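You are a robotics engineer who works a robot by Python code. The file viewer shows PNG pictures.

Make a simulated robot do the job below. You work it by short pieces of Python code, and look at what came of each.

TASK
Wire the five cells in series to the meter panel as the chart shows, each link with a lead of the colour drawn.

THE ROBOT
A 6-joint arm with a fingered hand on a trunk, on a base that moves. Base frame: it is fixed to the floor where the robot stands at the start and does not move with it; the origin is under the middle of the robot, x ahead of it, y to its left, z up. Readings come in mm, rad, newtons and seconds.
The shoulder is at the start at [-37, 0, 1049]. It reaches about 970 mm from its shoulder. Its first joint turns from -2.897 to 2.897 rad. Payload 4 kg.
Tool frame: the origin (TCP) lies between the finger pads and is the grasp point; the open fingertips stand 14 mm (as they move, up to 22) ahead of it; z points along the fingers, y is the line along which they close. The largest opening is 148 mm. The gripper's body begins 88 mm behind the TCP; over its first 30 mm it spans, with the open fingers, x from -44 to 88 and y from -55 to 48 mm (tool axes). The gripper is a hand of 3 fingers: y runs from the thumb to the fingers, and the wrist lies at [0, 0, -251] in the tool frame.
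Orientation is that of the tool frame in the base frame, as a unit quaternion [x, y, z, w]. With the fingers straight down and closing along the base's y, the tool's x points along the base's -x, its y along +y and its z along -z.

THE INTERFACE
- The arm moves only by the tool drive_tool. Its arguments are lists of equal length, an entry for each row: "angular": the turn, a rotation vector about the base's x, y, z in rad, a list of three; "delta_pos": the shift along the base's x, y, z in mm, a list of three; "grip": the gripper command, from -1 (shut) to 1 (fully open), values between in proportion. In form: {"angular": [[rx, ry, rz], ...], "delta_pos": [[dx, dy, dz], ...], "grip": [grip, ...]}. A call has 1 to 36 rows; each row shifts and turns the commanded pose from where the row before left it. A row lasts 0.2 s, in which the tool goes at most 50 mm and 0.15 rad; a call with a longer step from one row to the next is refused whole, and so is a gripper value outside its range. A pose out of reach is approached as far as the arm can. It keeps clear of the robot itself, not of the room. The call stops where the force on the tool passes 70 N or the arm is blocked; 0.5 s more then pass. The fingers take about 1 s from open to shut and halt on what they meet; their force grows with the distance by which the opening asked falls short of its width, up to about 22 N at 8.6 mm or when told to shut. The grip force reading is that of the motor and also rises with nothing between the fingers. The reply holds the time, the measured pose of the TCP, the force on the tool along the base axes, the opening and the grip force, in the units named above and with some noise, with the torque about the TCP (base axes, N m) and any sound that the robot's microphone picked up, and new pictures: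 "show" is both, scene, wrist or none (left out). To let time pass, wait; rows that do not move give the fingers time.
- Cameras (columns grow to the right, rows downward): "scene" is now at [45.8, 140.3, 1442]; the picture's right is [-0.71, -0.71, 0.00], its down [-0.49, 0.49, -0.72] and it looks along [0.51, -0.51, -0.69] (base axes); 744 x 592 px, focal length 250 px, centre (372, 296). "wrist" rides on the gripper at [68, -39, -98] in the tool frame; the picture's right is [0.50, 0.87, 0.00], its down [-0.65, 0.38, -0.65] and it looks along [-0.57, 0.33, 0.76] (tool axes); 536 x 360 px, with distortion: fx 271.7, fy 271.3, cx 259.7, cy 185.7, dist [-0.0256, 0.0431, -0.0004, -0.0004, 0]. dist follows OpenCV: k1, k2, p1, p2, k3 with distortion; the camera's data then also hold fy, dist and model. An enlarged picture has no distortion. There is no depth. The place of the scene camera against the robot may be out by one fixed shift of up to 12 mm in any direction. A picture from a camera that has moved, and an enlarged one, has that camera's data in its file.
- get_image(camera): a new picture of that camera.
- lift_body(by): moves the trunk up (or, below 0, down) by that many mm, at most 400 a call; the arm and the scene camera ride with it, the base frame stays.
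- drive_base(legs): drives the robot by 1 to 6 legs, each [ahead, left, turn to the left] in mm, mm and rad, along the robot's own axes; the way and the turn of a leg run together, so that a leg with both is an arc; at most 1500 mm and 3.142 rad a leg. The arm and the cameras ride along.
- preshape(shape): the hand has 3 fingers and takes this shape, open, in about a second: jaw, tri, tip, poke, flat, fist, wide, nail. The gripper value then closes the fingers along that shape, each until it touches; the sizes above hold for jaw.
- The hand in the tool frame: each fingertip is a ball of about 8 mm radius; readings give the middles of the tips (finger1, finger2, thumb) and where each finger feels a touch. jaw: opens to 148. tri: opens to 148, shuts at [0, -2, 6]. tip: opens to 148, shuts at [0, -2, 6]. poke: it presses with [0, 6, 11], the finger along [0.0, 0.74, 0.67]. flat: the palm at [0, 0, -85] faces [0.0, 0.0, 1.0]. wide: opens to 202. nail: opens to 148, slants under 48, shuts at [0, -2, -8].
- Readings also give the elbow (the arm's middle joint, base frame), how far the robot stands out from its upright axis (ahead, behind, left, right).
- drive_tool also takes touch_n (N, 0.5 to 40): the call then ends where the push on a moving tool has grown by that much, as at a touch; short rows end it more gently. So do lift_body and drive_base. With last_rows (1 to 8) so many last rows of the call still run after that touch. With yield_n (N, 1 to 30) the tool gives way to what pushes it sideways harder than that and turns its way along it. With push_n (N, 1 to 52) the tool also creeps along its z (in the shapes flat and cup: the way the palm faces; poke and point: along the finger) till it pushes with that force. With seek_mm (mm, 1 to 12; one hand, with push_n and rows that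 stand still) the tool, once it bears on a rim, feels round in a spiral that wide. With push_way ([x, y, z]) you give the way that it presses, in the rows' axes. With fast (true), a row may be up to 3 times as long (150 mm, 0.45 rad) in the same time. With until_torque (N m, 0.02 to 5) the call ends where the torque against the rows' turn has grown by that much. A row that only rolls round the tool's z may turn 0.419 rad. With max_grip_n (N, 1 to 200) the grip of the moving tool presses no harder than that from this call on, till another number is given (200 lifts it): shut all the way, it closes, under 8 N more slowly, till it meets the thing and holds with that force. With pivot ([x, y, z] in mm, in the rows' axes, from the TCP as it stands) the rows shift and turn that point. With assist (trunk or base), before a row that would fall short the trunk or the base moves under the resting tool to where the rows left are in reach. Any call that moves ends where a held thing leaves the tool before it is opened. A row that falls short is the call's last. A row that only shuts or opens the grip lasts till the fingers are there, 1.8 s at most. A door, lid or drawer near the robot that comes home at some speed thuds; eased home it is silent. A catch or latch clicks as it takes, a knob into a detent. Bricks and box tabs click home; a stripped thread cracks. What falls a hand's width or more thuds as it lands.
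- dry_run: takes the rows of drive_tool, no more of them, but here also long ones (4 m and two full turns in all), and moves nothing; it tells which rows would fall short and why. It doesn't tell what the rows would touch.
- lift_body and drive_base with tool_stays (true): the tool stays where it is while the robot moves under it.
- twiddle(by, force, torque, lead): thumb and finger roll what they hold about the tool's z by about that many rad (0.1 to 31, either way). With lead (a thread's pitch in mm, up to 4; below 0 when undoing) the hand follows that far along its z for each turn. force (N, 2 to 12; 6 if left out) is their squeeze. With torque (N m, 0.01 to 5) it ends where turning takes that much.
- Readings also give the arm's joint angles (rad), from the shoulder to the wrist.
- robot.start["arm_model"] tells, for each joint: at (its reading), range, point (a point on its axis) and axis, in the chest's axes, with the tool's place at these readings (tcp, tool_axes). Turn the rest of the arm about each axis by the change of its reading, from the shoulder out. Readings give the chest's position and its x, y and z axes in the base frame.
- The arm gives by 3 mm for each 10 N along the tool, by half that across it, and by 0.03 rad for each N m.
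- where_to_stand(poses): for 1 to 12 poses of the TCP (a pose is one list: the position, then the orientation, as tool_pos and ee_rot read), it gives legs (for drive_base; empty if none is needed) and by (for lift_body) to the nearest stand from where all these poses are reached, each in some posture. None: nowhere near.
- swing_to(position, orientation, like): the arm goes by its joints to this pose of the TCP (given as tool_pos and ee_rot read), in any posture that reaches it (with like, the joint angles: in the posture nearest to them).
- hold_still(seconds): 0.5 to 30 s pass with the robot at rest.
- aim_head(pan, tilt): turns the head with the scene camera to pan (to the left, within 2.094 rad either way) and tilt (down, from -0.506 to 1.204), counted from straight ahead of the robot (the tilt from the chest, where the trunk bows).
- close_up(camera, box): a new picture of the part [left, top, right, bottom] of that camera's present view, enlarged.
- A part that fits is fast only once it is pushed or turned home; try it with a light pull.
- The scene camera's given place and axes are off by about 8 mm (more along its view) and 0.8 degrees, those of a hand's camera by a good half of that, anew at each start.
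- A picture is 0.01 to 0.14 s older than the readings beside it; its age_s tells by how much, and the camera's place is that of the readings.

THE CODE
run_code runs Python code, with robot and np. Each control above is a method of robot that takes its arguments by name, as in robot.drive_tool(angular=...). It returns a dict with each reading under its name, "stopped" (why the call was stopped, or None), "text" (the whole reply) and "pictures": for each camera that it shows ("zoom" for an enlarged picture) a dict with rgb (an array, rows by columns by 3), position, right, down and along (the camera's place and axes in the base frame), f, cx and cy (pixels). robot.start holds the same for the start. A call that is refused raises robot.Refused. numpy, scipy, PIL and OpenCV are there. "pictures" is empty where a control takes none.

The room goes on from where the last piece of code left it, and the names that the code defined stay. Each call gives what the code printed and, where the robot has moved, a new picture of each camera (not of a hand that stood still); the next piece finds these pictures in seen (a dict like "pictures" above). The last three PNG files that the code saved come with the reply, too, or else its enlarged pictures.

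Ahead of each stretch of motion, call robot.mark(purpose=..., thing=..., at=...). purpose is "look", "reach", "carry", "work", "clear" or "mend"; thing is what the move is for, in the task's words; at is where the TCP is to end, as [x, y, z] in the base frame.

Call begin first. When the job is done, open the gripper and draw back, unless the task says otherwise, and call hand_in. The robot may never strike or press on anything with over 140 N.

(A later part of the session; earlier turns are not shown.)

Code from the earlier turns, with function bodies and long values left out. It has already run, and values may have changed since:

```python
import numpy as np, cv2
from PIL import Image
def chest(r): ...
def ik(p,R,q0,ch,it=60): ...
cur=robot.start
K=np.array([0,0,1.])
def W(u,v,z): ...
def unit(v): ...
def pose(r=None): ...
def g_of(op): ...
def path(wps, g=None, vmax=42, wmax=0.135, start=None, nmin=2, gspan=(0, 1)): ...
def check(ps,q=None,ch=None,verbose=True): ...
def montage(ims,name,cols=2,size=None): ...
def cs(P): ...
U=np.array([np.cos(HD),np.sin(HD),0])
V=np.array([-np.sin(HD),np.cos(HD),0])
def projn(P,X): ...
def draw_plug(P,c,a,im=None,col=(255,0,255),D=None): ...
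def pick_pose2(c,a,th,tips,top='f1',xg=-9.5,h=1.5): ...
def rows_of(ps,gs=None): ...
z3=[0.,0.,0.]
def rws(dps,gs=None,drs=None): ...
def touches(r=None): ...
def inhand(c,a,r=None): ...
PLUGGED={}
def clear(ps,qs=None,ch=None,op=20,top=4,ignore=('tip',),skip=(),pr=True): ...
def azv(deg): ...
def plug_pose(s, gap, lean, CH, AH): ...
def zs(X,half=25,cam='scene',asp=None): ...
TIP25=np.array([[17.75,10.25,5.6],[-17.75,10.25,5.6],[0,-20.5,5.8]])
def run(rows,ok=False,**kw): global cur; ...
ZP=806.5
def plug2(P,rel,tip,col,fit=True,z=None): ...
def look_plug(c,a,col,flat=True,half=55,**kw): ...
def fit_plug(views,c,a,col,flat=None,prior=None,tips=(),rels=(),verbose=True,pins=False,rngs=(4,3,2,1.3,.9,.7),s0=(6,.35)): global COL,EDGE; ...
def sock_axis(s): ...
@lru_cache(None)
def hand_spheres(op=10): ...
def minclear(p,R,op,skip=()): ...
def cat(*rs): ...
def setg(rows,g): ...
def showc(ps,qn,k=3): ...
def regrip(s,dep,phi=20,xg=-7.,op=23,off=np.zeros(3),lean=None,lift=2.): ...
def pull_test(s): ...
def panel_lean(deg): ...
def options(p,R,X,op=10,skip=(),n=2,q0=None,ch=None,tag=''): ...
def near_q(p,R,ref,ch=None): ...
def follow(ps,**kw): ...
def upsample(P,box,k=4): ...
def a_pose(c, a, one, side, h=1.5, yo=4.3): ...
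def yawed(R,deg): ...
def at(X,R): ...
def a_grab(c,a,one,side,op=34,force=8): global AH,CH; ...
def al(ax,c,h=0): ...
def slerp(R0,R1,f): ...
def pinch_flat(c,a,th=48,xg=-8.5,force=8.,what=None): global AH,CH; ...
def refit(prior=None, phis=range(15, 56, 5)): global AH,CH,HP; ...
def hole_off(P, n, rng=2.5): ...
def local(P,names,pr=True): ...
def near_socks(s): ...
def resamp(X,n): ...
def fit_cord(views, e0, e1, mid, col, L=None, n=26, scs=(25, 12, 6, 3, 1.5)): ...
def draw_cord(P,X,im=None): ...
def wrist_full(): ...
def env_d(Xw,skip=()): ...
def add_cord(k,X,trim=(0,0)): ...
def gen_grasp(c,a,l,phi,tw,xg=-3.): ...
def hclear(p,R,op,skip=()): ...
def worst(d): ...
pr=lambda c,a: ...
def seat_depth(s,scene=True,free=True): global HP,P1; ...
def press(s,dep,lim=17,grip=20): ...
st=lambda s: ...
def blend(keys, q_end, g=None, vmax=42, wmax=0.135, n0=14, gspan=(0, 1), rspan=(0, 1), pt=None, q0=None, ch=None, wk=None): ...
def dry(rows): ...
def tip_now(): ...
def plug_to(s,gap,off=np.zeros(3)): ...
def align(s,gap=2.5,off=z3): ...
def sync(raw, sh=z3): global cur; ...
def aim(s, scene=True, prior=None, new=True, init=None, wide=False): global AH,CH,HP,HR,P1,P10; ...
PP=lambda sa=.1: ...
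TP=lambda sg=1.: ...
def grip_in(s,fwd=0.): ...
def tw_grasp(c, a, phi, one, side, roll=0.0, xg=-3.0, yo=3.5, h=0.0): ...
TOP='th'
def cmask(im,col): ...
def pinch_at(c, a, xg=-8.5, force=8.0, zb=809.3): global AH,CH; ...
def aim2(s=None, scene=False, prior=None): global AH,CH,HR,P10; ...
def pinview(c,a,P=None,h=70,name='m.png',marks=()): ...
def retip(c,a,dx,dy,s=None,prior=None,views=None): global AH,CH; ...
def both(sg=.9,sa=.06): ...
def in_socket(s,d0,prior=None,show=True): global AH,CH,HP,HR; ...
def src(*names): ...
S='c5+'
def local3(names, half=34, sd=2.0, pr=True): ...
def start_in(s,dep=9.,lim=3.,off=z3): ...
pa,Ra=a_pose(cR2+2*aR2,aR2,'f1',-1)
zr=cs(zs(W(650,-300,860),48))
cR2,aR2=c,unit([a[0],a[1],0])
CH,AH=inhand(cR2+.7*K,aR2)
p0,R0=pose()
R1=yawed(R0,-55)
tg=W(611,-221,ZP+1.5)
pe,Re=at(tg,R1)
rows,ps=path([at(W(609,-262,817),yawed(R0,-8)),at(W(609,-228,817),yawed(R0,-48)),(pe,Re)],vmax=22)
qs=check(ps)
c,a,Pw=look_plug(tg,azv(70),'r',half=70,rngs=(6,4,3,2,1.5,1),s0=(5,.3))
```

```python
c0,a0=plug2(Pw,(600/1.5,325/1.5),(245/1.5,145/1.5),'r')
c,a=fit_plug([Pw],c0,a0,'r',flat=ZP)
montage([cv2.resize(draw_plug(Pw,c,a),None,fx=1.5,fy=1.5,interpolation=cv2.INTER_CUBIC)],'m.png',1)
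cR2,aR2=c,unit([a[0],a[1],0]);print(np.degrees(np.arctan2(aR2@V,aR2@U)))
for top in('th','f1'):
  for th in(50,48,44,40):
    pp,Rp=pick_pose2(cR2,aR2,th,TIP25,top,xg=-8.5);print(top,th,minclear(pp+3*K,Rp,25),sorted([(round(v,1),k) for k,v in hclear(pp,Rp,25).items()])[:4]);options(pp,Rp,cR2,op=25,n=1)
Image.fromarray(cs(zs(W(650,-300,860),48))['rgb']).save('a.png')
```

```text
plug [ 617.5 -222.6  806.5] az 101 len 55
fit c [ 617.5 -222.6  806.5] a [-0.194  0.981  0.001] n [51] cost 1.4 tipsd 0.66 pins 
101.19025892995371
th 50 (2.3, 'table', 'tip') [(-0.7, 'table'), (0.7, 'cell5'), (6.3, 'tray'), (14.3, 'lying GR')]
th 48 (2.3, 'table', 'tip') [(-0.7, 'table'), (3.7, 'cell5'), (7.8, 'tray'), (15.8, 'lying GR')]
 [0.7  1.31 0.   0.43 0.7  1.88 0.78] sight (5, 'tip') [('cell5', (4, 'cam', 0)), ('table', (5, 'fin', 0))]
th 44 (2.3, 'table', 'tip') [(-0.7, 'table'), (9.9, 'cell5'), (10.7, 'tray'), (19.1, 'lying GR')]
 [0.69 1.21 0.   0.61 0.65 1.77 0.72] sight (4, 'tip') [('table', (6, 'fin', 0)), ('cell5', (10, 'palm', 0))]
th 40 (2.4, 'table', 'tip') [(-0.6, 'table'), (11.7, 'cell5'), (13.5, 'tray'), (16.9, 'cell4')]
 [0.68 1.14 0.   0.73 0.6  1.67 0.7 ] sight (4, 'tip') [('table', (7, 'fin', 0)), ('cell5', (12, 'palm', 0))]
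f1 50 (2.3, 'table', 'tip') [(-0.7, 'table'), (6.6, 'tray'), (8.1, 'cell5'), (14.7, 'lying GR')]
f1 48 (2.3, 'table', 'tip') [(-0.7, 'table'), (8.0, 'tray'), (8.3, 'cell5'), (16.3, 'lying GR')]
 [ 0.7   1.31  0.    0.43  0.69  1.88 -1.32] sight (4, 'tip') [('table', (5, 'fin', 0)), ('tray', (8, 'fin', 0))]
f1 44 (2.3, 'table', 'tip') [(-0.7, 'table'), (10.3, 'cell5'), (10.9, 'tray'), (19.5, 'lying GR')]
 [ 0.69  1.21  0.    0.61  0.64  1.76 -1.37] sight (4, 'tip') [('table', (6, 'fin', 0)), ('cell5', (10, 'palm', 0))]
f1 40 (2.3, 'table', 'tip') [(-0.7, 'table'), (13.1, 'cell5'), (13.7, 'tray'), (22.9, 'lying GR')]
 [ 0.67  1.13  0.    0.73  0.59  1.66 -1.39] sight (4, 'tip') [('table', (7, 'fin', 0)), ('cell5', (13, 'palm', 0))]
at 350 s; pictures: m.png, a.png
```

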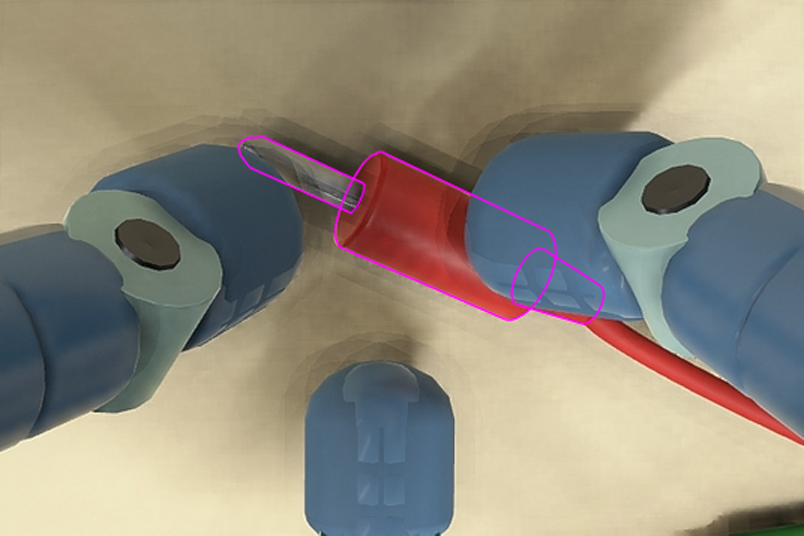

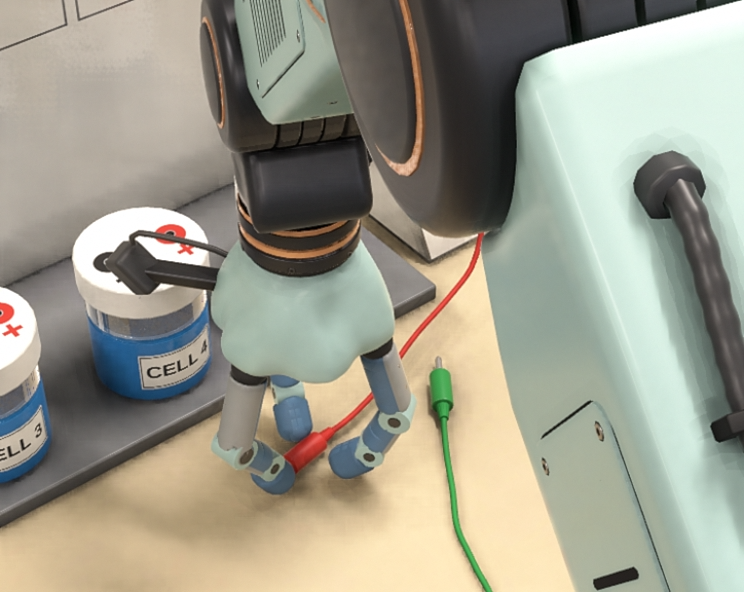

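```python
p0,R0=pose();pp,Rp=pick_pose2(cR2,aR2,45,TIP25,TOP,xg=-8.5)
rows,ps=path([(p0+16*K,slerp(R0,Rp,.1)),(pp+26*K,slerp(R0,Rp,.7)),(pp+22*K,Rp)],g=g_of(25));qs=check(ps);m=clear(ps,qs,op=27)
robot.mark(purpose='reach',thing='red lead, second plug',at=[float(x) for x in pp])
if dry(rows) and m[0][1][0]>3:
    run(setg(rows,g_of(25)));c,a,Pw=look_plug(cR2,aR2,'r');print(cur['fingertips'])
```

```text
rows 8 err 0.0001 step 0.15 qend [0.69 1.19 0.   0.59 0.66 1.81 0.74] min [0.48 0.67 0.   0.59 0.11 0.85 0.71] max [0.69 1.19 0.   1.46 0.66 1.81 1.  ] min|q6| 0.85
clear [('cell5', (13, 'palm', 8)), ('cell4', (16, 'cam', 0)), ('table', (23, 'fin', 0)), ('tray', (28, 'fin', 8))]
dry: every row is in reach
t 351.6 | uvz [ 618.1 -225.9  842.5] F [ 0.4 -0.6 -0.4] w 25.4 gf 0.1 q [0.69, 1.18, 0.0, 0.62, 0.66, 1.8, 0.74] 
    stops so far 1
fit c [ 617.3 -222.9  806.5] a [-0.381  0.925  0.005] n [43] cost 2.1 tipsd 0.65 pins 
[[17.4, 9.8, 6.9], [-18.2, 9.7, 6.0], [0.5, -20.4, 6.1]]
at 352 s; pictures: scene, wrist, m.png
```

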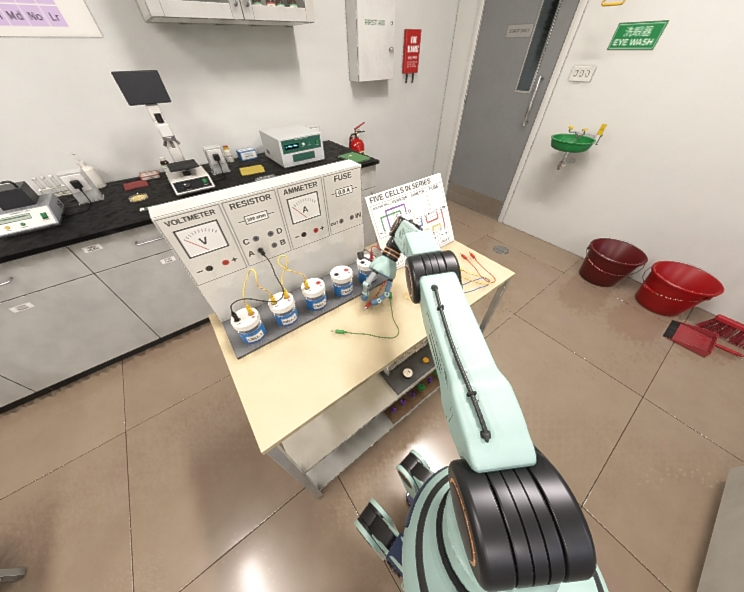

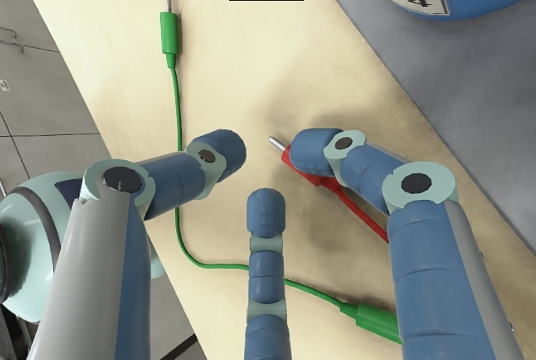

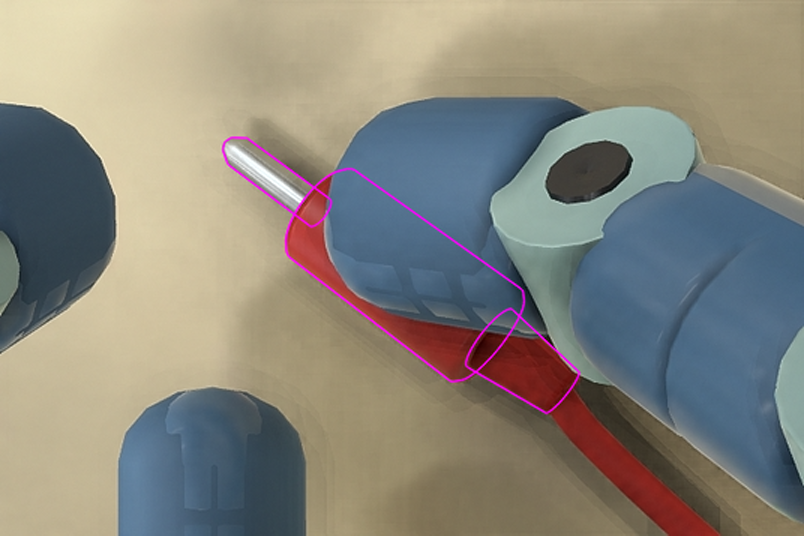

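```python
cR2,aR2=c,unit([a[0],a[1],0])
for az in(112,108,105,102):
  for th in(45,42,39):
    pp,Rp=pick_pose2(cR2,azv(az),th,TIP25,TOP,xg=-8.5);q,e=ik(pp,Rp,cur['joint angles'],chest(cur))
    X,r,n=hand_spheres(25);D=env_d(X@Rp.T+pp-3*K)['cell5']-r;n=np.array(n)
    print(az,th,{k:round(float(D[n==k].min()),1) for k in('cam','palm','fin','wrist')},np.round(q[[3,5]],2),'%.3f'%e,clear([(pp,Rp)],[q],op=25,pr=False,top=4)[1:])
P=cs(zs(W(680,-285,900),30));im=P['rgb'].copy();p,R=pose();X,r,n=hand_spheres(25)
for x,rr,k in zip(X@R.T+p,r,n):
    if k in('cam','palm'): q=projn(P,x)[0];cv2.circle(im,(int(q[0]),int(q[1])),int(rr*P['f']/((x-P['position'])@P['along'])),(255,0,255),1)
Image.fromarray(im).save('a.png')
```

```text
112 45 {'cam': 14.6, 'palm': -7.5, 'fin': 8.3, 'wrist': -8.3} [0. 2.] 0.038 [('table', (6, 'fin', 0)), ('tray', (8, 'fin', 0)), ('cell4', (9, 'cam', 0))]
112 42 {'cam': 20.9, 'palm': -5.9, 'fin': 8.8, 'wrist': -5.2} [0.2 2. ] 0.124 [('table', (6, 'fin', 0)), ('cell4', (9, 'cam', 0)), ('tray', (10, 'fin', 0))]
112 39 {'cam': 27.1, 'palm': -3.4, 'fin': 10.3, 'wrist': -1.5} [0.5 1.8] 0.000 [('table', (7, 'fin', 0)), ('cell4', (9, 'cam', 0)), ('tray', (11, 'fin', 0))]
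108 45 {'cam': 10.8, 'palm': -0.8, 'fin': 11.9, 'wrist': -1.5} [0.2 2. ] 0.102 [('table', (6, 'fin', 0)), ('tray', (9, 'fin', 0)), ('cell4', (13, 'cam', 0))]
108 42 {'cam': 16.9, 'palm': 0.0, 'fin': 12.2, 'wrist': 0.9} [0.4 1.9] 0.000 [('table', (6, 'fin', 0)), ('tray', (11, 'fin', 0)), ('cell4', (12, 'cam', 0))]
108 39 {'cam': 22.9, 'palm': 1.7, 'fin': 13.4, 'wrist': 3.9} [0.6 1.8] 0.000 [('table', (7, 'fin', 0)), ('cell4', (11, 'cam', 0)), ('tray', (12, 'fin', 0))]
105 45 {'cam': 8.5, 'palm': 3.0, 'fin': 15.0, 'wrist': 3.7} [0.4 1.9] 0.000 [('table', (6, 'fin', 0)), ('tray', (9, 'fin', 0)), ('cell4', (16, 'cam', 0))]
105 42 {'cam': 14.2, 'palm': 4.9, 'fin': 15.1, 'wrist': 5.7} [0.6 1.8] 0.000 [('table', (6, 'fin', 0)), ('tray', (11, 'fin', 0)), ('cell4', (15, 'cam', 0))]
105 39 {'cam': 20.1, 'palm': 6.0, 'fin': 16.1, 'wrist': 8.2} [0.7 1.7] 0.000 [('cell5', (7, 'palm', 0)), ('tray', (13, 'fin', 0)), ('cell4', (13, 'cam', 0))]
102 45 {'cam': 6.6, 'palm': 7.0, 'fin': 18.5, 'wrist': 9.0} [0.5 1.8] 0.000 [('cell5', (8, 'palm', 0)), ('tray', (10, 'fin', 0)), ('lying GR', (18, 'fin', 0))]
102 42 {'cam': 12.0, 'palm': 9.7, 'fin': 18.4, 'wrist': 10.5} [0.7 1.7] 0.000 [('cell5', (10, 'palm', 0)), ('tray', (12, 'fin', 0)), ('cell4', (18, 'cam', 0))]
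102 39 {'cam': 17.5, 'palm': 10.6, 'fin': 19.1, 'wrist': 12.6} [0.7 1.7] 0.000 [('cell5', (11, 'palm', 0)), ('tray', (14, 'fin', 0)), ('cell4', (16, 'cam', 0))]
at 352 s; pictures: a.png
```

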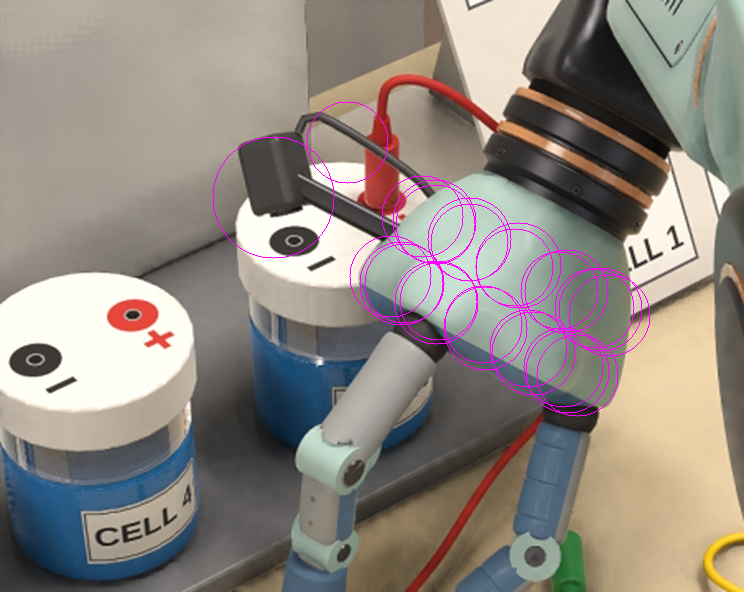

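```python
ah=azv(105.5);left=np.cross(K,ah);S='IN'
pinch_flat(cR2-8.5*aR2+8.5*ah+.8*left,ah,th=43.5);print(cur['fingertips'],cur['touch'])
CH,AH=inhand(cR2+.7*K,unit(aR2+ah))
c,a=aim(None,scene=False,prior=TP())
```

```text
t 353.7 | uvz [ 618.1 -229.4  818.3] F [-0.9 -2.3  8.5] w 25.3 gf 0.2 q [0.68, 1.28, 0.0, 0.45, 0.62, 1.86, 0.72] 
    stops so far 1
   tipsW [array([ 635.2, -226.8,  808.4]), array([ 601.8, -236.2,  808.9]), array([ 613.5, -211. ,  828.1])] touchW [array([ 630.8, -224.5,  801.3]), array([ 603.4, -233.2,  800.6]), None]
t 355.4 | uvz [ 618.  -228.1  812.9] F [-0.2 -0.6  3.4] w 20.3 gf 7.9 q [0.68, 1.28, 0.0, 0.46, 0.61, 1.85, 0.71] 
    stops so far 1
   tipsW [array([ 630.7, -225.9,  808.3]), array([ 606.3, -231.9,  808.3]), array([ 615.2, -219.3,  818.9])] touchW [array([ 625. , -226.7,  806.3]), array([ 610.2, -230.7,  804.8]), array([ 615.2, -219.1,  812.8])]
[[12.8, 4.1, 2.4], [-12.3, 3.6, 2.9], [-0.3, -10.8, 2.1]] [[7.1, 5.0, 4.4], [-8.2, 5.9, 5.5], [-0.3, -6.7, 6.6]]
fit c [ 615.9 -223.1  806.4] a [-0.317  0.948  0.024] n [37] cost 3.8 tipsd 1.39 pins [(-0.0, 2.1)]
in hand c [-0.34  0.84  8.8 ] a [-0.05 -0.73  0.68] phi 47.3 az -94
    touch x -6.4 r 7.1 ang -89
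    touch x -5.6 r 8.2 ang 94
    touch x 4.0 r 6.7 ang -5
at 355 s; pictures: scene, wrist, m.png
```

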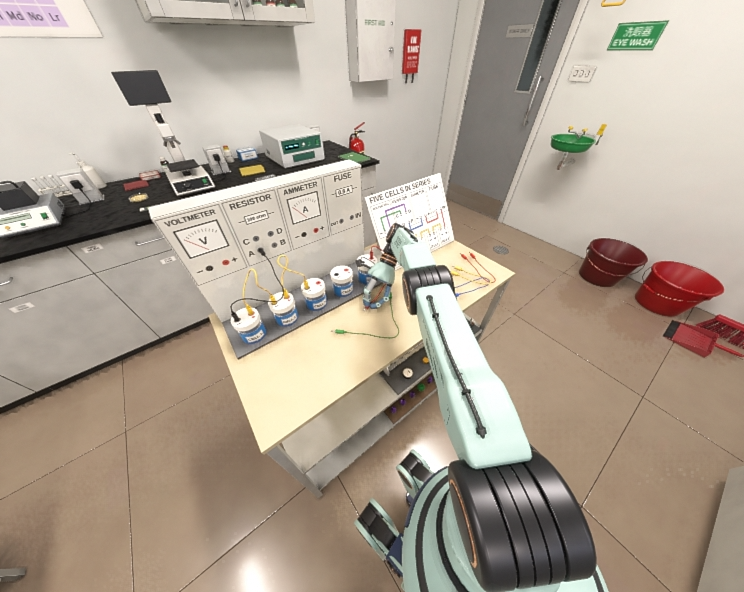

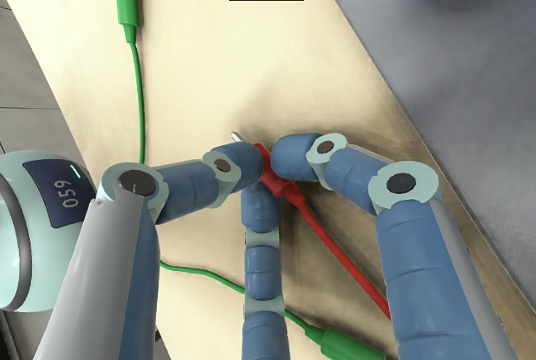

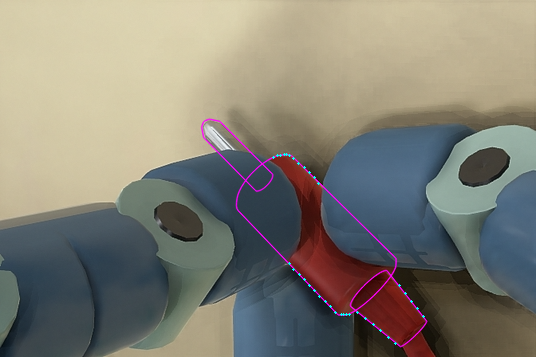

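```python
p1,R1=plug_pose(S,10,panel_lean(0),CH,AH)
robot.mark(purpose='carry',thing='red lead, second plug to IN',at=[float(x) for x in p1])
run(rws([3*K,6*K-.5*U,8*K-U,8*K-1.5*U]),ok=True);touches();print(cur['fingertips'],cur['touch'])
c,a=aim(None,scene=False,prior=both())
p1,R1=plug_pose(S,10,panel_lean(0),CH,AH);q1=near_q(p1,R1,[0.66,0.66,0,1.14,0.92,0.59,2.03])
rows,ps,qn=blend([W(610,-232,900),W(635,-280,995),W(740,-322,1022)],q1,pt=CH,wmax=.12,rspan=(0.05,.9))
showc(ps,qn,2);clear(ps[2:],qn[2:],op=12);print(len(ps));ok=dry(rows)
```

```text
t 356.6 | uvz [ 614.8 -228.6  838.9] F [-0.1 -0.2 -0.9] w 19.4 gf 7.7 q [0.68, 1.22, 0.0, 0.53, 0.61, 1.85, 0.71] 
    stops so far 1
   tipsW [array([ 626.2, -225.8,  832.8]), array([ 603.1, -232.5,  834.3]), array([ 612.1, -219.8,  844.9])] touchW [array([ 621.2, -228. ,  832.3]), array([ 609. , -230.4,  831.7]), None]
[[11.7, 4.5, 4.1], [-12.3, 3.6, 2.9], [-0.3, -10.8, 2.1]] [[6.3, 5.4, 4.0], [-6.1, 5.1, 5.1], None]
fit c [ 613.2 -222.9  829.7] a [-0.319  0.947 -0.021] n [36] cost 2.4 tipsd 1.36 pins [(-0.0, 2.9)]
in hand c [-0.75  1.65 10.03] a [-0.05 -0.7   0.71] phi 44.9 az -94
    touch x -7.3 r 6.9 ang -80
    touch x -5.6 r 5.7 ang 77
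0 [ 613. -223.  830.] [-0.32  0.95 -0.02] [0.68 1.22 0.   0.53 0.61 1.85 0.71]
2 [ 611. -226.  868.] [-0.21  0.98 -0.04] [0.7  1.08 0.   0.7  0.62 1.79 0.79]
4 [ 611. -231.  896.] [-0.01  1.   -0.1 ] [0.72 0.94 0.   0.89 0.64 1.67 0.95]
6 [ 613. -240.  928.] [ 0.2   0.96 -0.17] [0.75 0.8  0.   1.04 0.65 1.54 1.12]
8 [ 620. -256.  960.] [ 0.41  0.88 -0.23] [0.77 0.69 0.   1.14 0.67 1.42 1.28]
10 [ 630. -272.  986.] [ 0.6   0.76 -0.26] [0.79 0.6  0.   1.21 0.68 1.29 1.45]
12 [ 645. -288. 1002.] [ 0.76  0.6  -0.26] [0.79 0.54 0.   1.27 0.7  1.15 1.62]
14 [ 678. -305. 1013.] [ 0.88  0.41 -0.22] [0.77 0.53 0.   1.26 0.72 1.01 1.82]
16 [ 720. -319. 1021.] [ 0.97  0.22 -0.15] [0.73 0.56 0.   1.22 0.74 0.85 2.02]
18 [ 762. -323. 1021.] [ 1.    0.02 -0.06] [0.68 0.59 0.   1.19 0.76 0.69 2.22]
20 [ 806. -324. 1014.] [ 1. -0. -0.] [0.65 0.7  0.   1.04 0.76 0.66 2.27]
pin clearance [(43, 'table'), (75, 'panel'), (78, 'cell4')]
clear [('panel', (21, 'tip', 18)), ('cell5', (25, 'fin', 0)), ('chart', (31, 'fin', 18)), ('plug c5+', (51, 'palm', 0))]
21
dry: every row is in reach
at 357 s; pictures: scene, wrist, m.png
```

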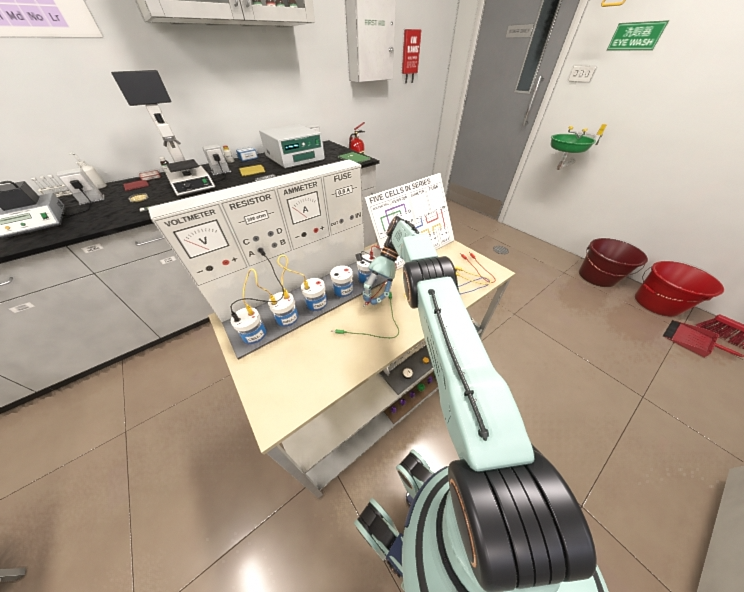

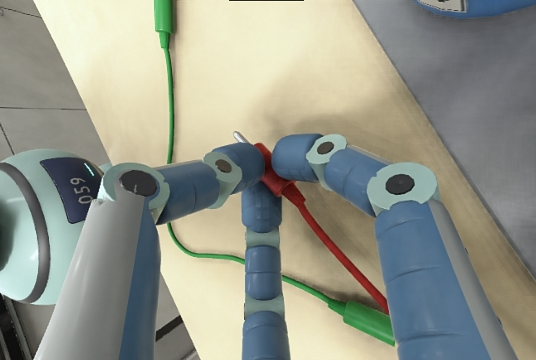

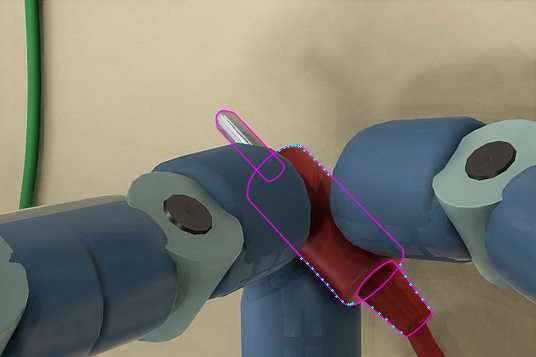

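```python
follow(ps);touches();print(cur['fingertips'],cur['touch'])
c,a=aim(S,scene=True,prior=both())
```

```text
t 360.9 | uvz [ 799.2 -326.  1021.1] F [-0.4 -0.2  0. ] w 19.4 gf 7.8 q [0.65, 0.7, 0.0, 1.04, 0.75, 0.66, 2.29] 
    stops so far 1
   tipsW [array([ 798.2, -337.3, 1014.4]), array([ 799.4, -313.4, 1017.2]), array([ 808.3, -326.5, 1027.2])] touchW [array([ 797.9, -331.6, 1013.5]), array([ 799.2, -319.9, 1014.3]), None]
[[11.7, 4.5, 4.1], [-12.3, 3.6, 2.9], [-0.3, -10.8, 2.1]] [[6.1, 5.8, 4.5], [-5.7, 5.2, 4.8], None]
   holes [('IN', [-0.66, 3.1], np.float64(1.09))]
   holes [('IN', [0.26, 0.18], np.float64(1.04)), ('OUT', [0.06, 0.14], np.float64(1.18))]
fit c [ 808.  -327.9 1012.9] a [ 0.999 -0.008  0.043] n [36, 7] cost 6.2 tipsd 0.17 pins [(-0.0, 1.9), (-0.0, 1.9)]
in hand c [-0.11  1.54  9.33] a [-0.05 -0.74  0.67] phi 47.7 az -94
    touch x -6.7 r 5.9 ang -86
    touch x -5.4 r 6.0 ang 79
tip - socket [-8.1 -3.8 -0.2] tilt 2.6 hand vs reading [ 3.4 -2.1 -0.5]
crop at 207 131
at 361 s; pictures: scene, wrist, m.png
```

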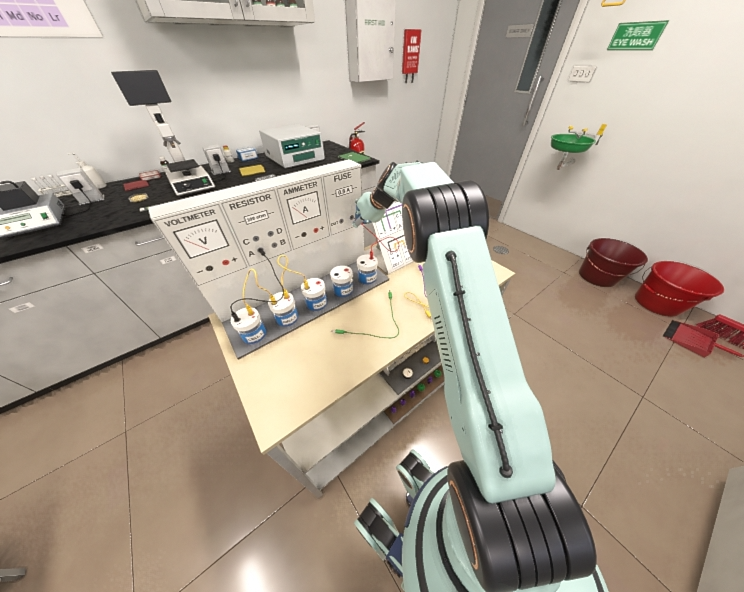

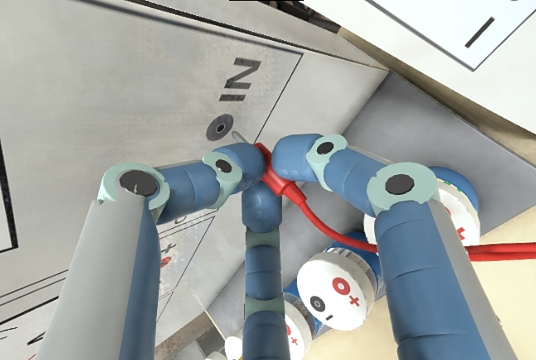

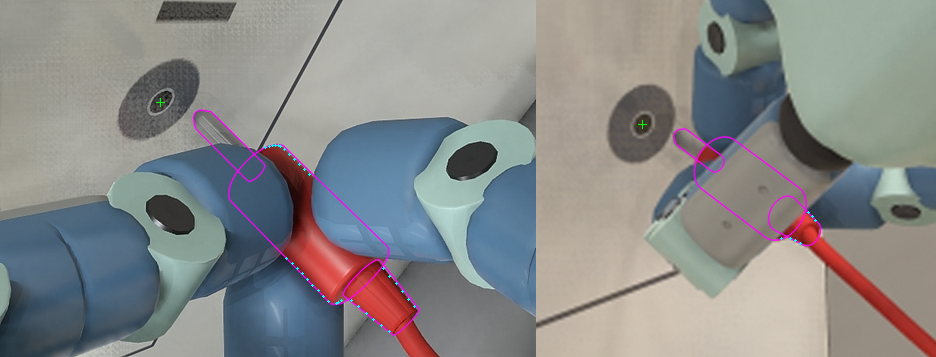

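```python
align(S,3)
c,a=aim(S,scene=True,prior=both())
```

```text
t 361.9 | uvz [ 805.5 -322.4 1023.7] F [ 0.9 -0.4  0. ] w 19.4 gf 8.3 q [0.64, 0.73, 0.0, 0.95, 0.66, 0.73, 2.38] 
    stops so far 1
   holes [('IN', [1.1, 3.98], np.float64(1.2))]
   holes [('IN', [0.34, 0.18], np.float64(0.61)), ('OUT', [0.1, 0.14], np.float64(1.14))]
fit c [ 813.9 -323.5 1015.4] a [1.    0.008 0.003] n [37, 12] cost 4.2 tipsd 0.13 pins [(0.1, 2.1), (-0.0, 1.7)]
in hand c [-0.73  1.77 10.35] a [-0.05 -0.74  0.67] phi 47.7 az -94
    touch x -7.3 r 6.7 ang -78
    touch x -5.7 r 6.2 ang 71
tip - socket [-2.2  1.   1.2] tilt 0.3 hand vs reading [ 2.7 -2.   0.4]
crop at 199 133
at 362 s; pictures: scene, wrist, m.png
```

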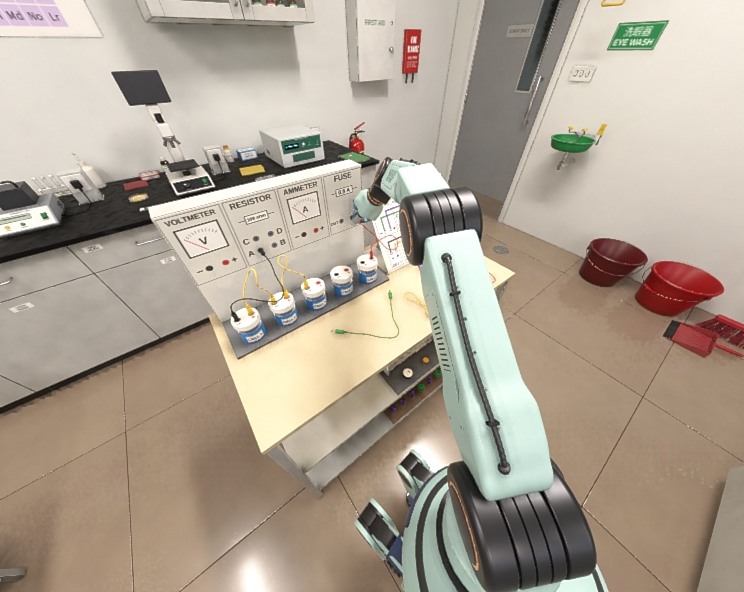

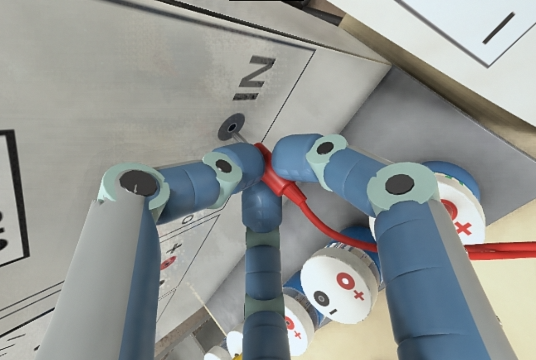

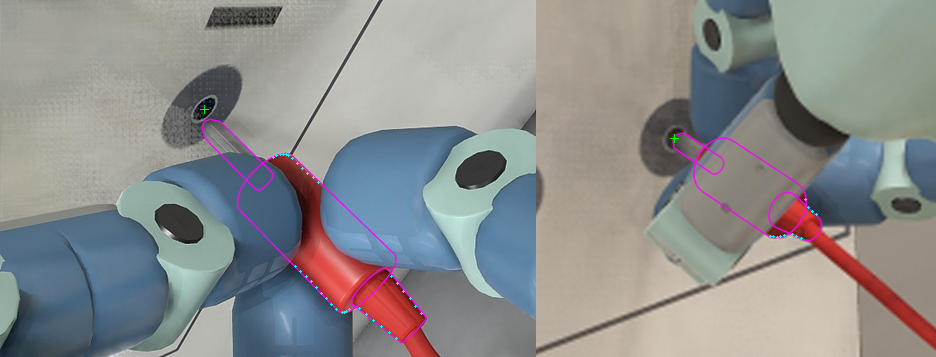

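```python
d=start_in(S,10);touches()
c,a,dep=in_socket(S,d)
```

```text
t 363.8 | uvz [ 814.9 -324.7 1023.6] F [-0.9 -0.2  0.1] w 19.4 gf 8.3 q [0.63, 0.76, 0.0, 0.89, 0.64, 0.75, 2.41] STOP: stopped in row 6: the force on the tool changed by as much as was asked; the commanded pos
    stops so far 1
tip [4.6 0.7 0.6]
   tipsW [array([ 813.9, -336.1, 1016.9]), array([ 813.8, -312.7, 1018. ]), array([ 824.3, -325.1, 1029.3])] touchW [array([ 813.4, -330.6, 1015.3]), array([ 812.9, -318.9, 1016.2]), None]
   on M+ [-0.3  2.9]
fit c [ 822.2 -324.1 1013.2] a [ 0.999 -0.016  0.044] n [37] cost 2.9 tipsd 0.55 pins 
in hand c [-1.57  2.73 11.78] a [-0.03 -0.77  0.64] phi 50.1 az -92
    touch x -7.3 r 8.3 ang -71
    touch x -8.0 r 5.1 ang 50
depth 6.1 tilt 2.8
at 364 s; pictures: scene, wrist, m.png
```

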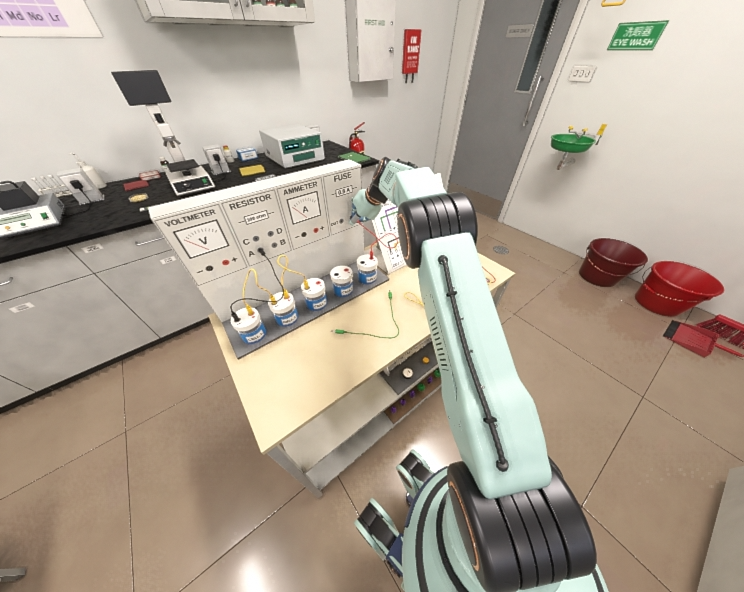

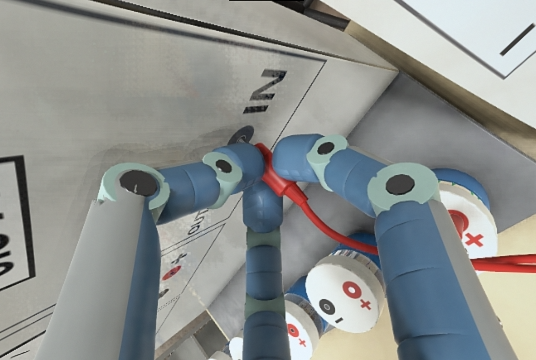

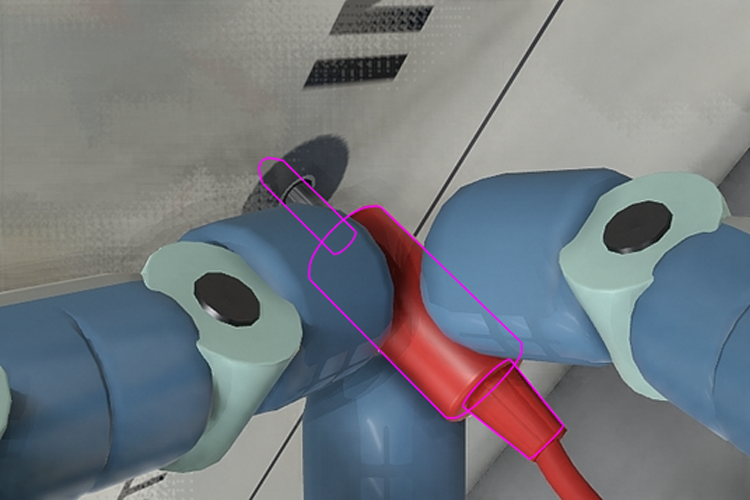

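```python
print(minclear(*pose(),19,skip=(S,)))
ax=sock_axis(S);run(rws([1.3*ax,1.3*ax,1.2*ax,1.2*ax]),touch_n=6,ok=True);touches()
c,a,dep=in_socket(S,dep+3)
rows=regrip(S,dep,phi=20,xg=-7,op=23)
```

```text
(1.7, 'panel', 'tip')
t 365.0 | uvz [ 815.6 -323.1 1022.6] F [-0.8 -1.5 -1.1] w 19.4 gf 7.8 q [0.63, 0.77, 0.0, 0.87, 0.63, 0.76, 2.42] STOP: stopped in row 4: the held thing left the tool; the commanded pose is now the measured one
    stops so far 1
   tipsW [array([ 814.6, -334.1, 1015.7]), array([ 814.5, -311.1, 1017. ]), array([ 825. , -323.5, 1028.3])] touchW [array([ 814.5, -328.5, 1014.1]), array([ 815. , -316.8, 1015.3]), None]
   on M+ [0.9 1.8]
fit c [ 824.2 -323.  1012.6] a [ 0.995 -0.044  0.089] n [38] cost 4.2 tipsd 0.57 pins 
in hand c [-0.86  2.58 10.52] a [-0.01 -0.8   0.61] phi 52.7 az -90
    touch x -6.0 r 7.0 ang -75
    touch x -5.9 r 5.6 ang 64
depth 8.0 tilt 5.8
rows 6 err 0.0000 step 0.36 qend [0.67 0.69 0.   1.36 2.   0.61 1.05] min [0.63 0.67 0.   0.85 0.62 0.52 1.05] max [0.67 0.79 0.   1.36 2.   0.76 2.42] min|q6| 0.52
clear [('panel', (4, 'tip', 0)), ('chart', (20, 'fin', 4)), ('plug c5+', (73, 'palm', 4)), ('cell5', (97, 'fin', 4))]
at 365 s; pictures: scene, wrist, m.png
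```

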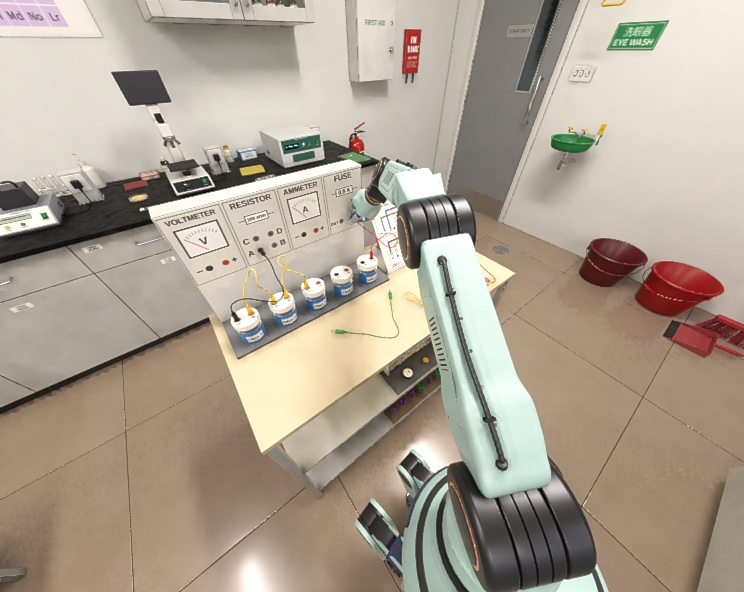

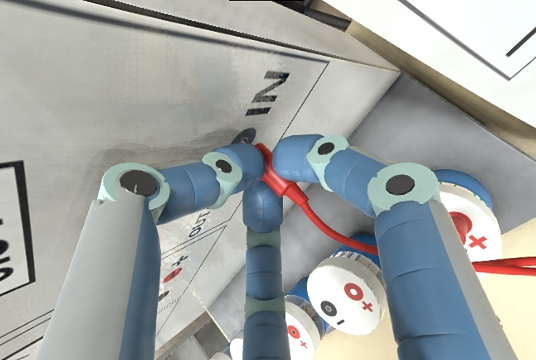

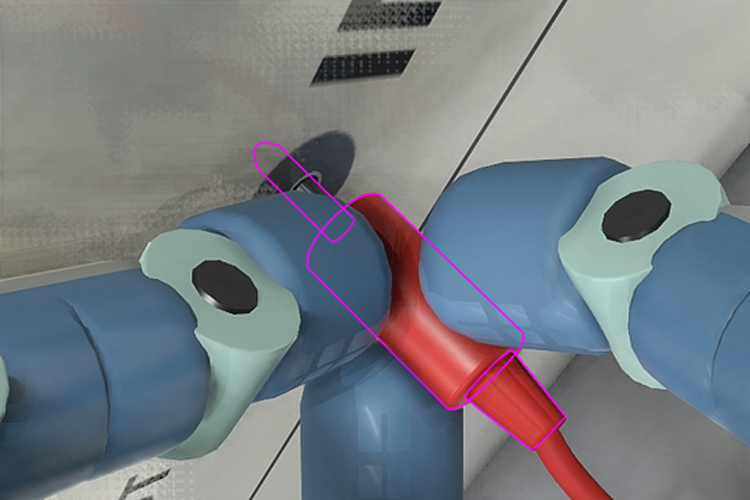

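```python
run(rws([1.2*ax,1.2*ax,1.1*ax]),touch_n=6,ok=True);touches()
c,a,dep=in_socket(S,dep+2)
print(seat_depth(S))
```

```text
t 366.0 | uvz [ 818.4 -323.1 1023.7] F [-3.8  0.2 -0.6] w 19.4 gf 8.2 q [0.63, 0.78, 0.0, 0.85, 0.62, 0.76, 2.43] 
    stops so far 1
   tipsW [array([ 817.3, -334.1, 1016.8]), array([ 817.3, -311. , 1018.1]), array([ 827.7, -323.5, 1029.4])] touchW [array([ 816.7, -328.4, 1015.2]), array([ 817. , -316.7, 1016.7]), None]
   on M+ [0.8 2.2]
fit c [ 825.3 -323.5 1012.9] a [ 0.997 -0.026  0.074] n [37] cost 3.5 tipsd 0.63 pins 
in hand c [-1.03  3.3  10.49] a [-0.02 -0.78  0.62] phi 51.7 az -92
    touch x -6.1 r 7.0 ang -73
    touch x -5.9 r 5.9 ang 57
depth 9.1 tilt 4.5
fit c [ 822.5 -323.6 1014.1] a [ 1.    -0.025  0.01 ] n [31, 12] cost 5.5 tipsd 0.33 pins 
depth 6.4 (scan 6.2) tilt 1.7
crop at 193 140
6.407294664789541
at 368 s; pictures: scene, wrist, m.png
```

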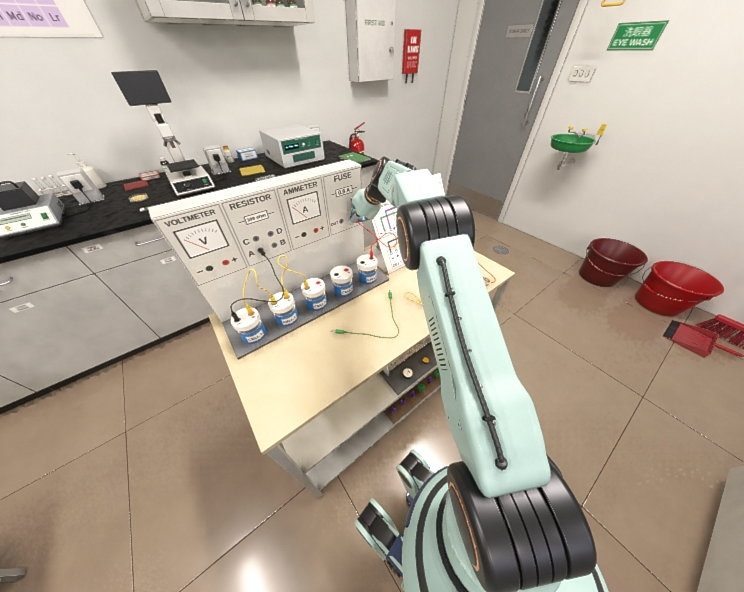

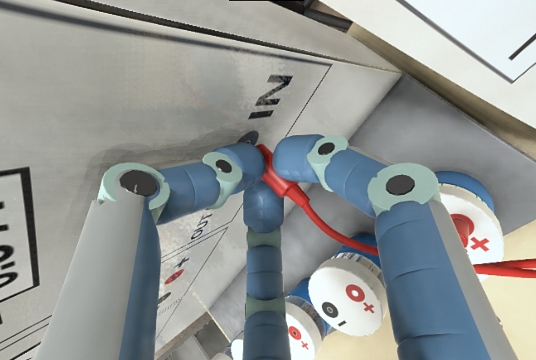

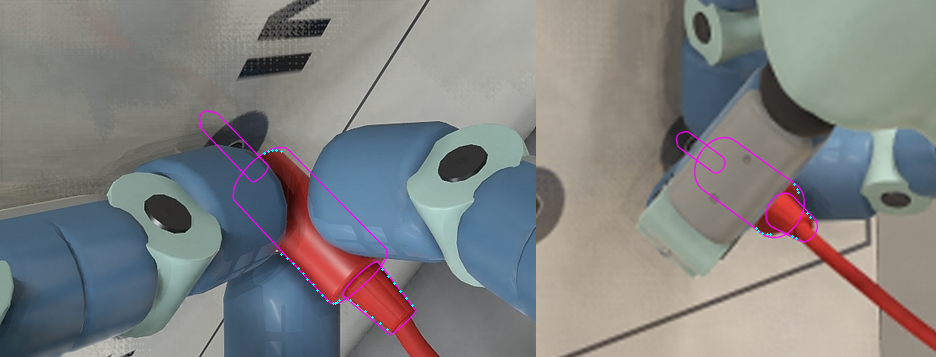

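```python
c,a,dep=in_socket(S,9,show=False)
rows=regrip(S,dep,phi=20,xg=-7,op=23)
if dry(rows):
    run(rows,ok=True);touches()
    c,a,dep=in_socket(S,dep)
```

```text
on M+ [0.8 2.1]
fit c [ 825.2 -323.4 1012.9] a [ 0.997 -0.03   0.073] n [38] cost 3.8 tipsd 0.64 pins 
in hand c [-0.97  3.36 10.44] a [-0.02 -0.78  0.62] phi 51.7 az -91
    touch x -6.0 r 7.0 ang -73
    touch x -5.9 r 5.9 ang 57
depth 9.1 tilt 4.6
rows 6 err 0.0002 step 0.36 qend [0.67 0.69 0.   1.36 2.   0.6  1.06] min [0.63 0.68 0.   0.83 0.61 0.52 1.06] max [0.67 0.79 0.   1.36 2.   0.77 2.44] min|q6| 0.52
clear [('panel', (3, 'tip', 0)), ('chart', (20, 'fin', 4)), ('plug c5+', (72, 'palm', 4)), ('cell5', (97, 'fin', 4))]
dry: every row is in reach
t 373.0 | uvz [ 812.1 -322.5 1015.3] F [ 0.2 -0.1 -0.3] w 23.0 gf 0.0 q [0.67, 0.69, 0.0, 1.36, 2.0, 0.61, 1.05] 
    stops so far 1
   tipsW [array([ 813.9, -338.1, 1002.6]), array([ 814.4, -305. , 1005.1]), array([ 824.9, -323.3, 1030.8])] touchW []
fit c [ 827.  -322.8 1012.2] a [ 0.991 -0.079  0.109] n [63] cost 5.7 tipsd 0.56 pins 
in hand c [-2.71 -1.07 12.6 ] a [ 0.06 -0.45  0.89] phi 26.8 az -83
depth 10.6 tilt 7.9
at 373 s; pictures: scene, wrist, m.png
```

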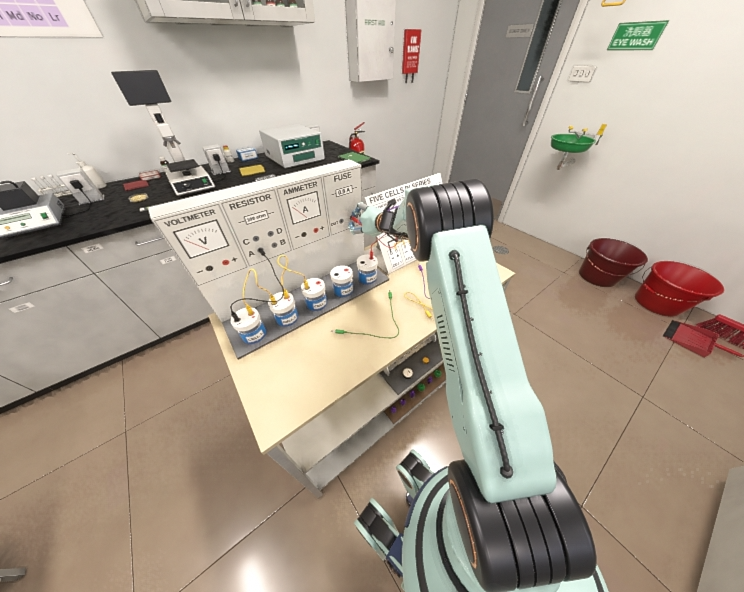

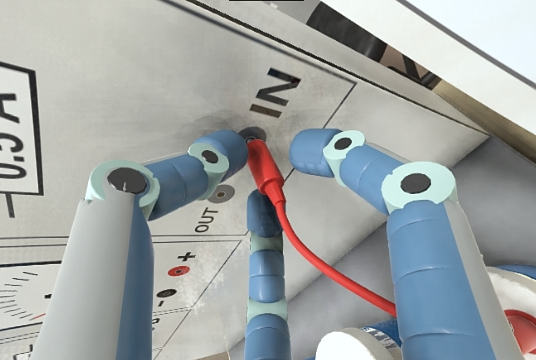

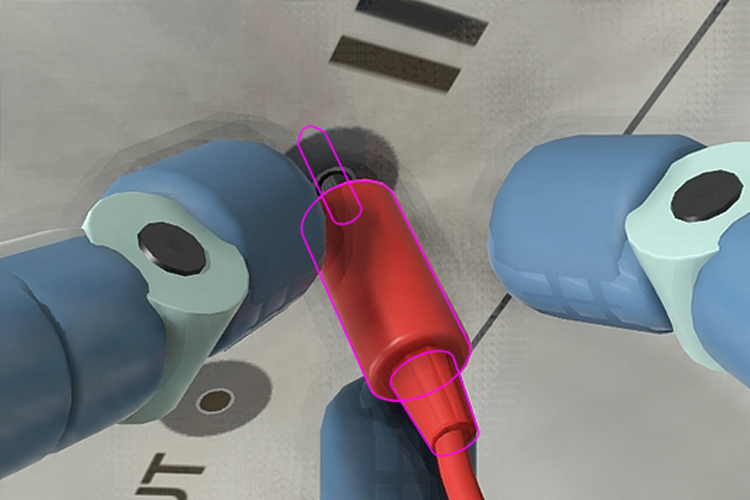

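```python
grip_in(S,fwd=2.);print(cur['fingertips'])
r=press(S,dep)
```

```text
centre err [-0.   1.1  0.6]
t 374.2 | uvz [ 815.7 -322.2 1017.9] F [ 0.9 -0.9  0.6] w 15.6 gf 20.2 q [0.67, 0.69, 0.0, 1.35, 1.99, 0.6, 1.06] 
    stops so far 1
   tipsW [array([ 817.5, -332.5, 1010.5]), array([ 817.6, -311.8, 1012.4]), array([ 823.6, -322.3, 1027.6])] touchW [array([ 816.3, -327.8, 1013.1]), array([ 817.3, -316.6, 1013.4]), array([ 823.9, -322.1, 1022.3])]
[[10.7, 5.6, 4.1], [-10.0, 5.2, 3.7], [-0.7, -11.8, 4.1]]
t 376.0 | uvz [ 824.  -322.6 1018.2] F [-16.   -1.    0.7] w 16.3 gf 20.3 q [0.66, 0.71, 0.0, 1.31, 1.96, 0.58, 1.1] 
    heard snap
    stops so far 1
   tipsW [array([ 825.2, -332.7, 1009.8]), array([ 826. , -311.7, 1011.7]), array([ 830.3, -323.9, 1026.9])] touchW [array([ 825. , -327.9, 1012.2]), array([ 824.9, -317.9, 1012.6]), array([ 831.1, -322.7, 1022.6])]
at 376 s; pictures: scene, wrist
```

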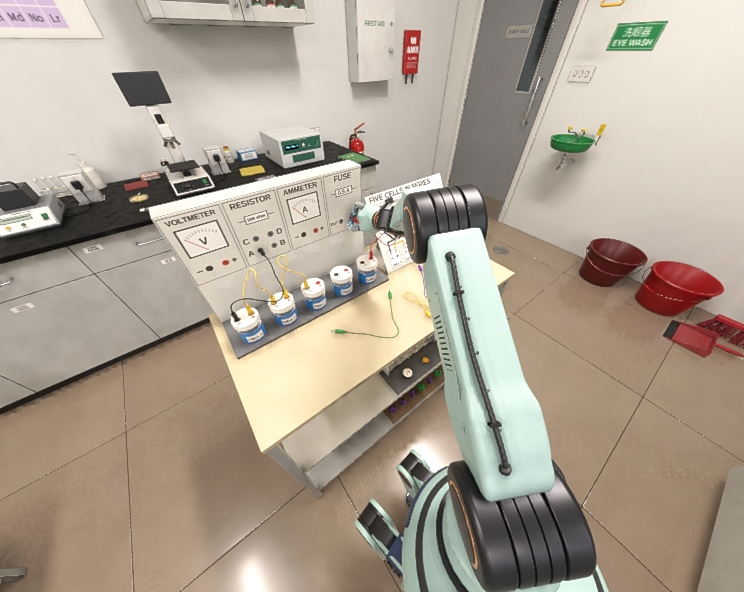

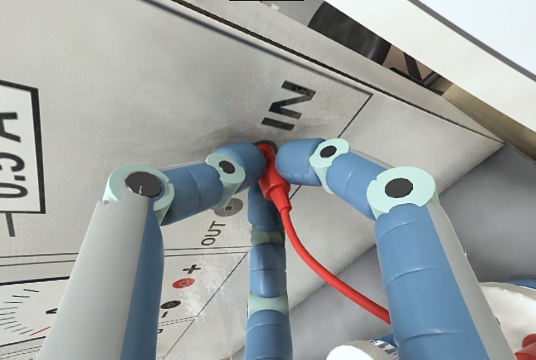

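```python
pull_test(S);PLUGGED[S]='r'
c,a,dep=in_socket(S,16,show=False)
zy=cs(zs(W(510,-370,805),36));Image.fromarray(zy['rgb']).save('a.png')
```

```text
t 376.7 | uvz [ 823.7 -322.4 1018.3] F [-6.  -0.8  1.9] w 15.9 gf 19.8 q [0.66, 0.71, 0.0, 1.32, 1.97, 0.59, 1.09] 
    stops so far 1
t 378.0 | uvz [ 822.1 -321.7 1017.3] F [ 1.4 -2.2  0.7] w 15.9 gf 20.3 q [0.66, 0.7, 0.0, 1.33, 1.98, 0.59, 1.08] 
    stops so far 1
moved by pull 1.6 pull 1.4
fit c [ 833.1 -323.4 1013.6] a [ 0.995 -0.084  0.059] n [41] cost 2.7 tipsd 0.73 pins 
in hand c [-1.08  0.54  9.97] a [ 0.06 -0.4   0.91] phi 23.9 az -81
    touch x -7.9 r 8.5 ang -84
    touch x -8.2 r 3.2 ang 94
    touch x -1.6 r 7.4 ang -2
depth 16.9 tilt 6.1
at 378 s; pictures: scene, wrist, a.png
```

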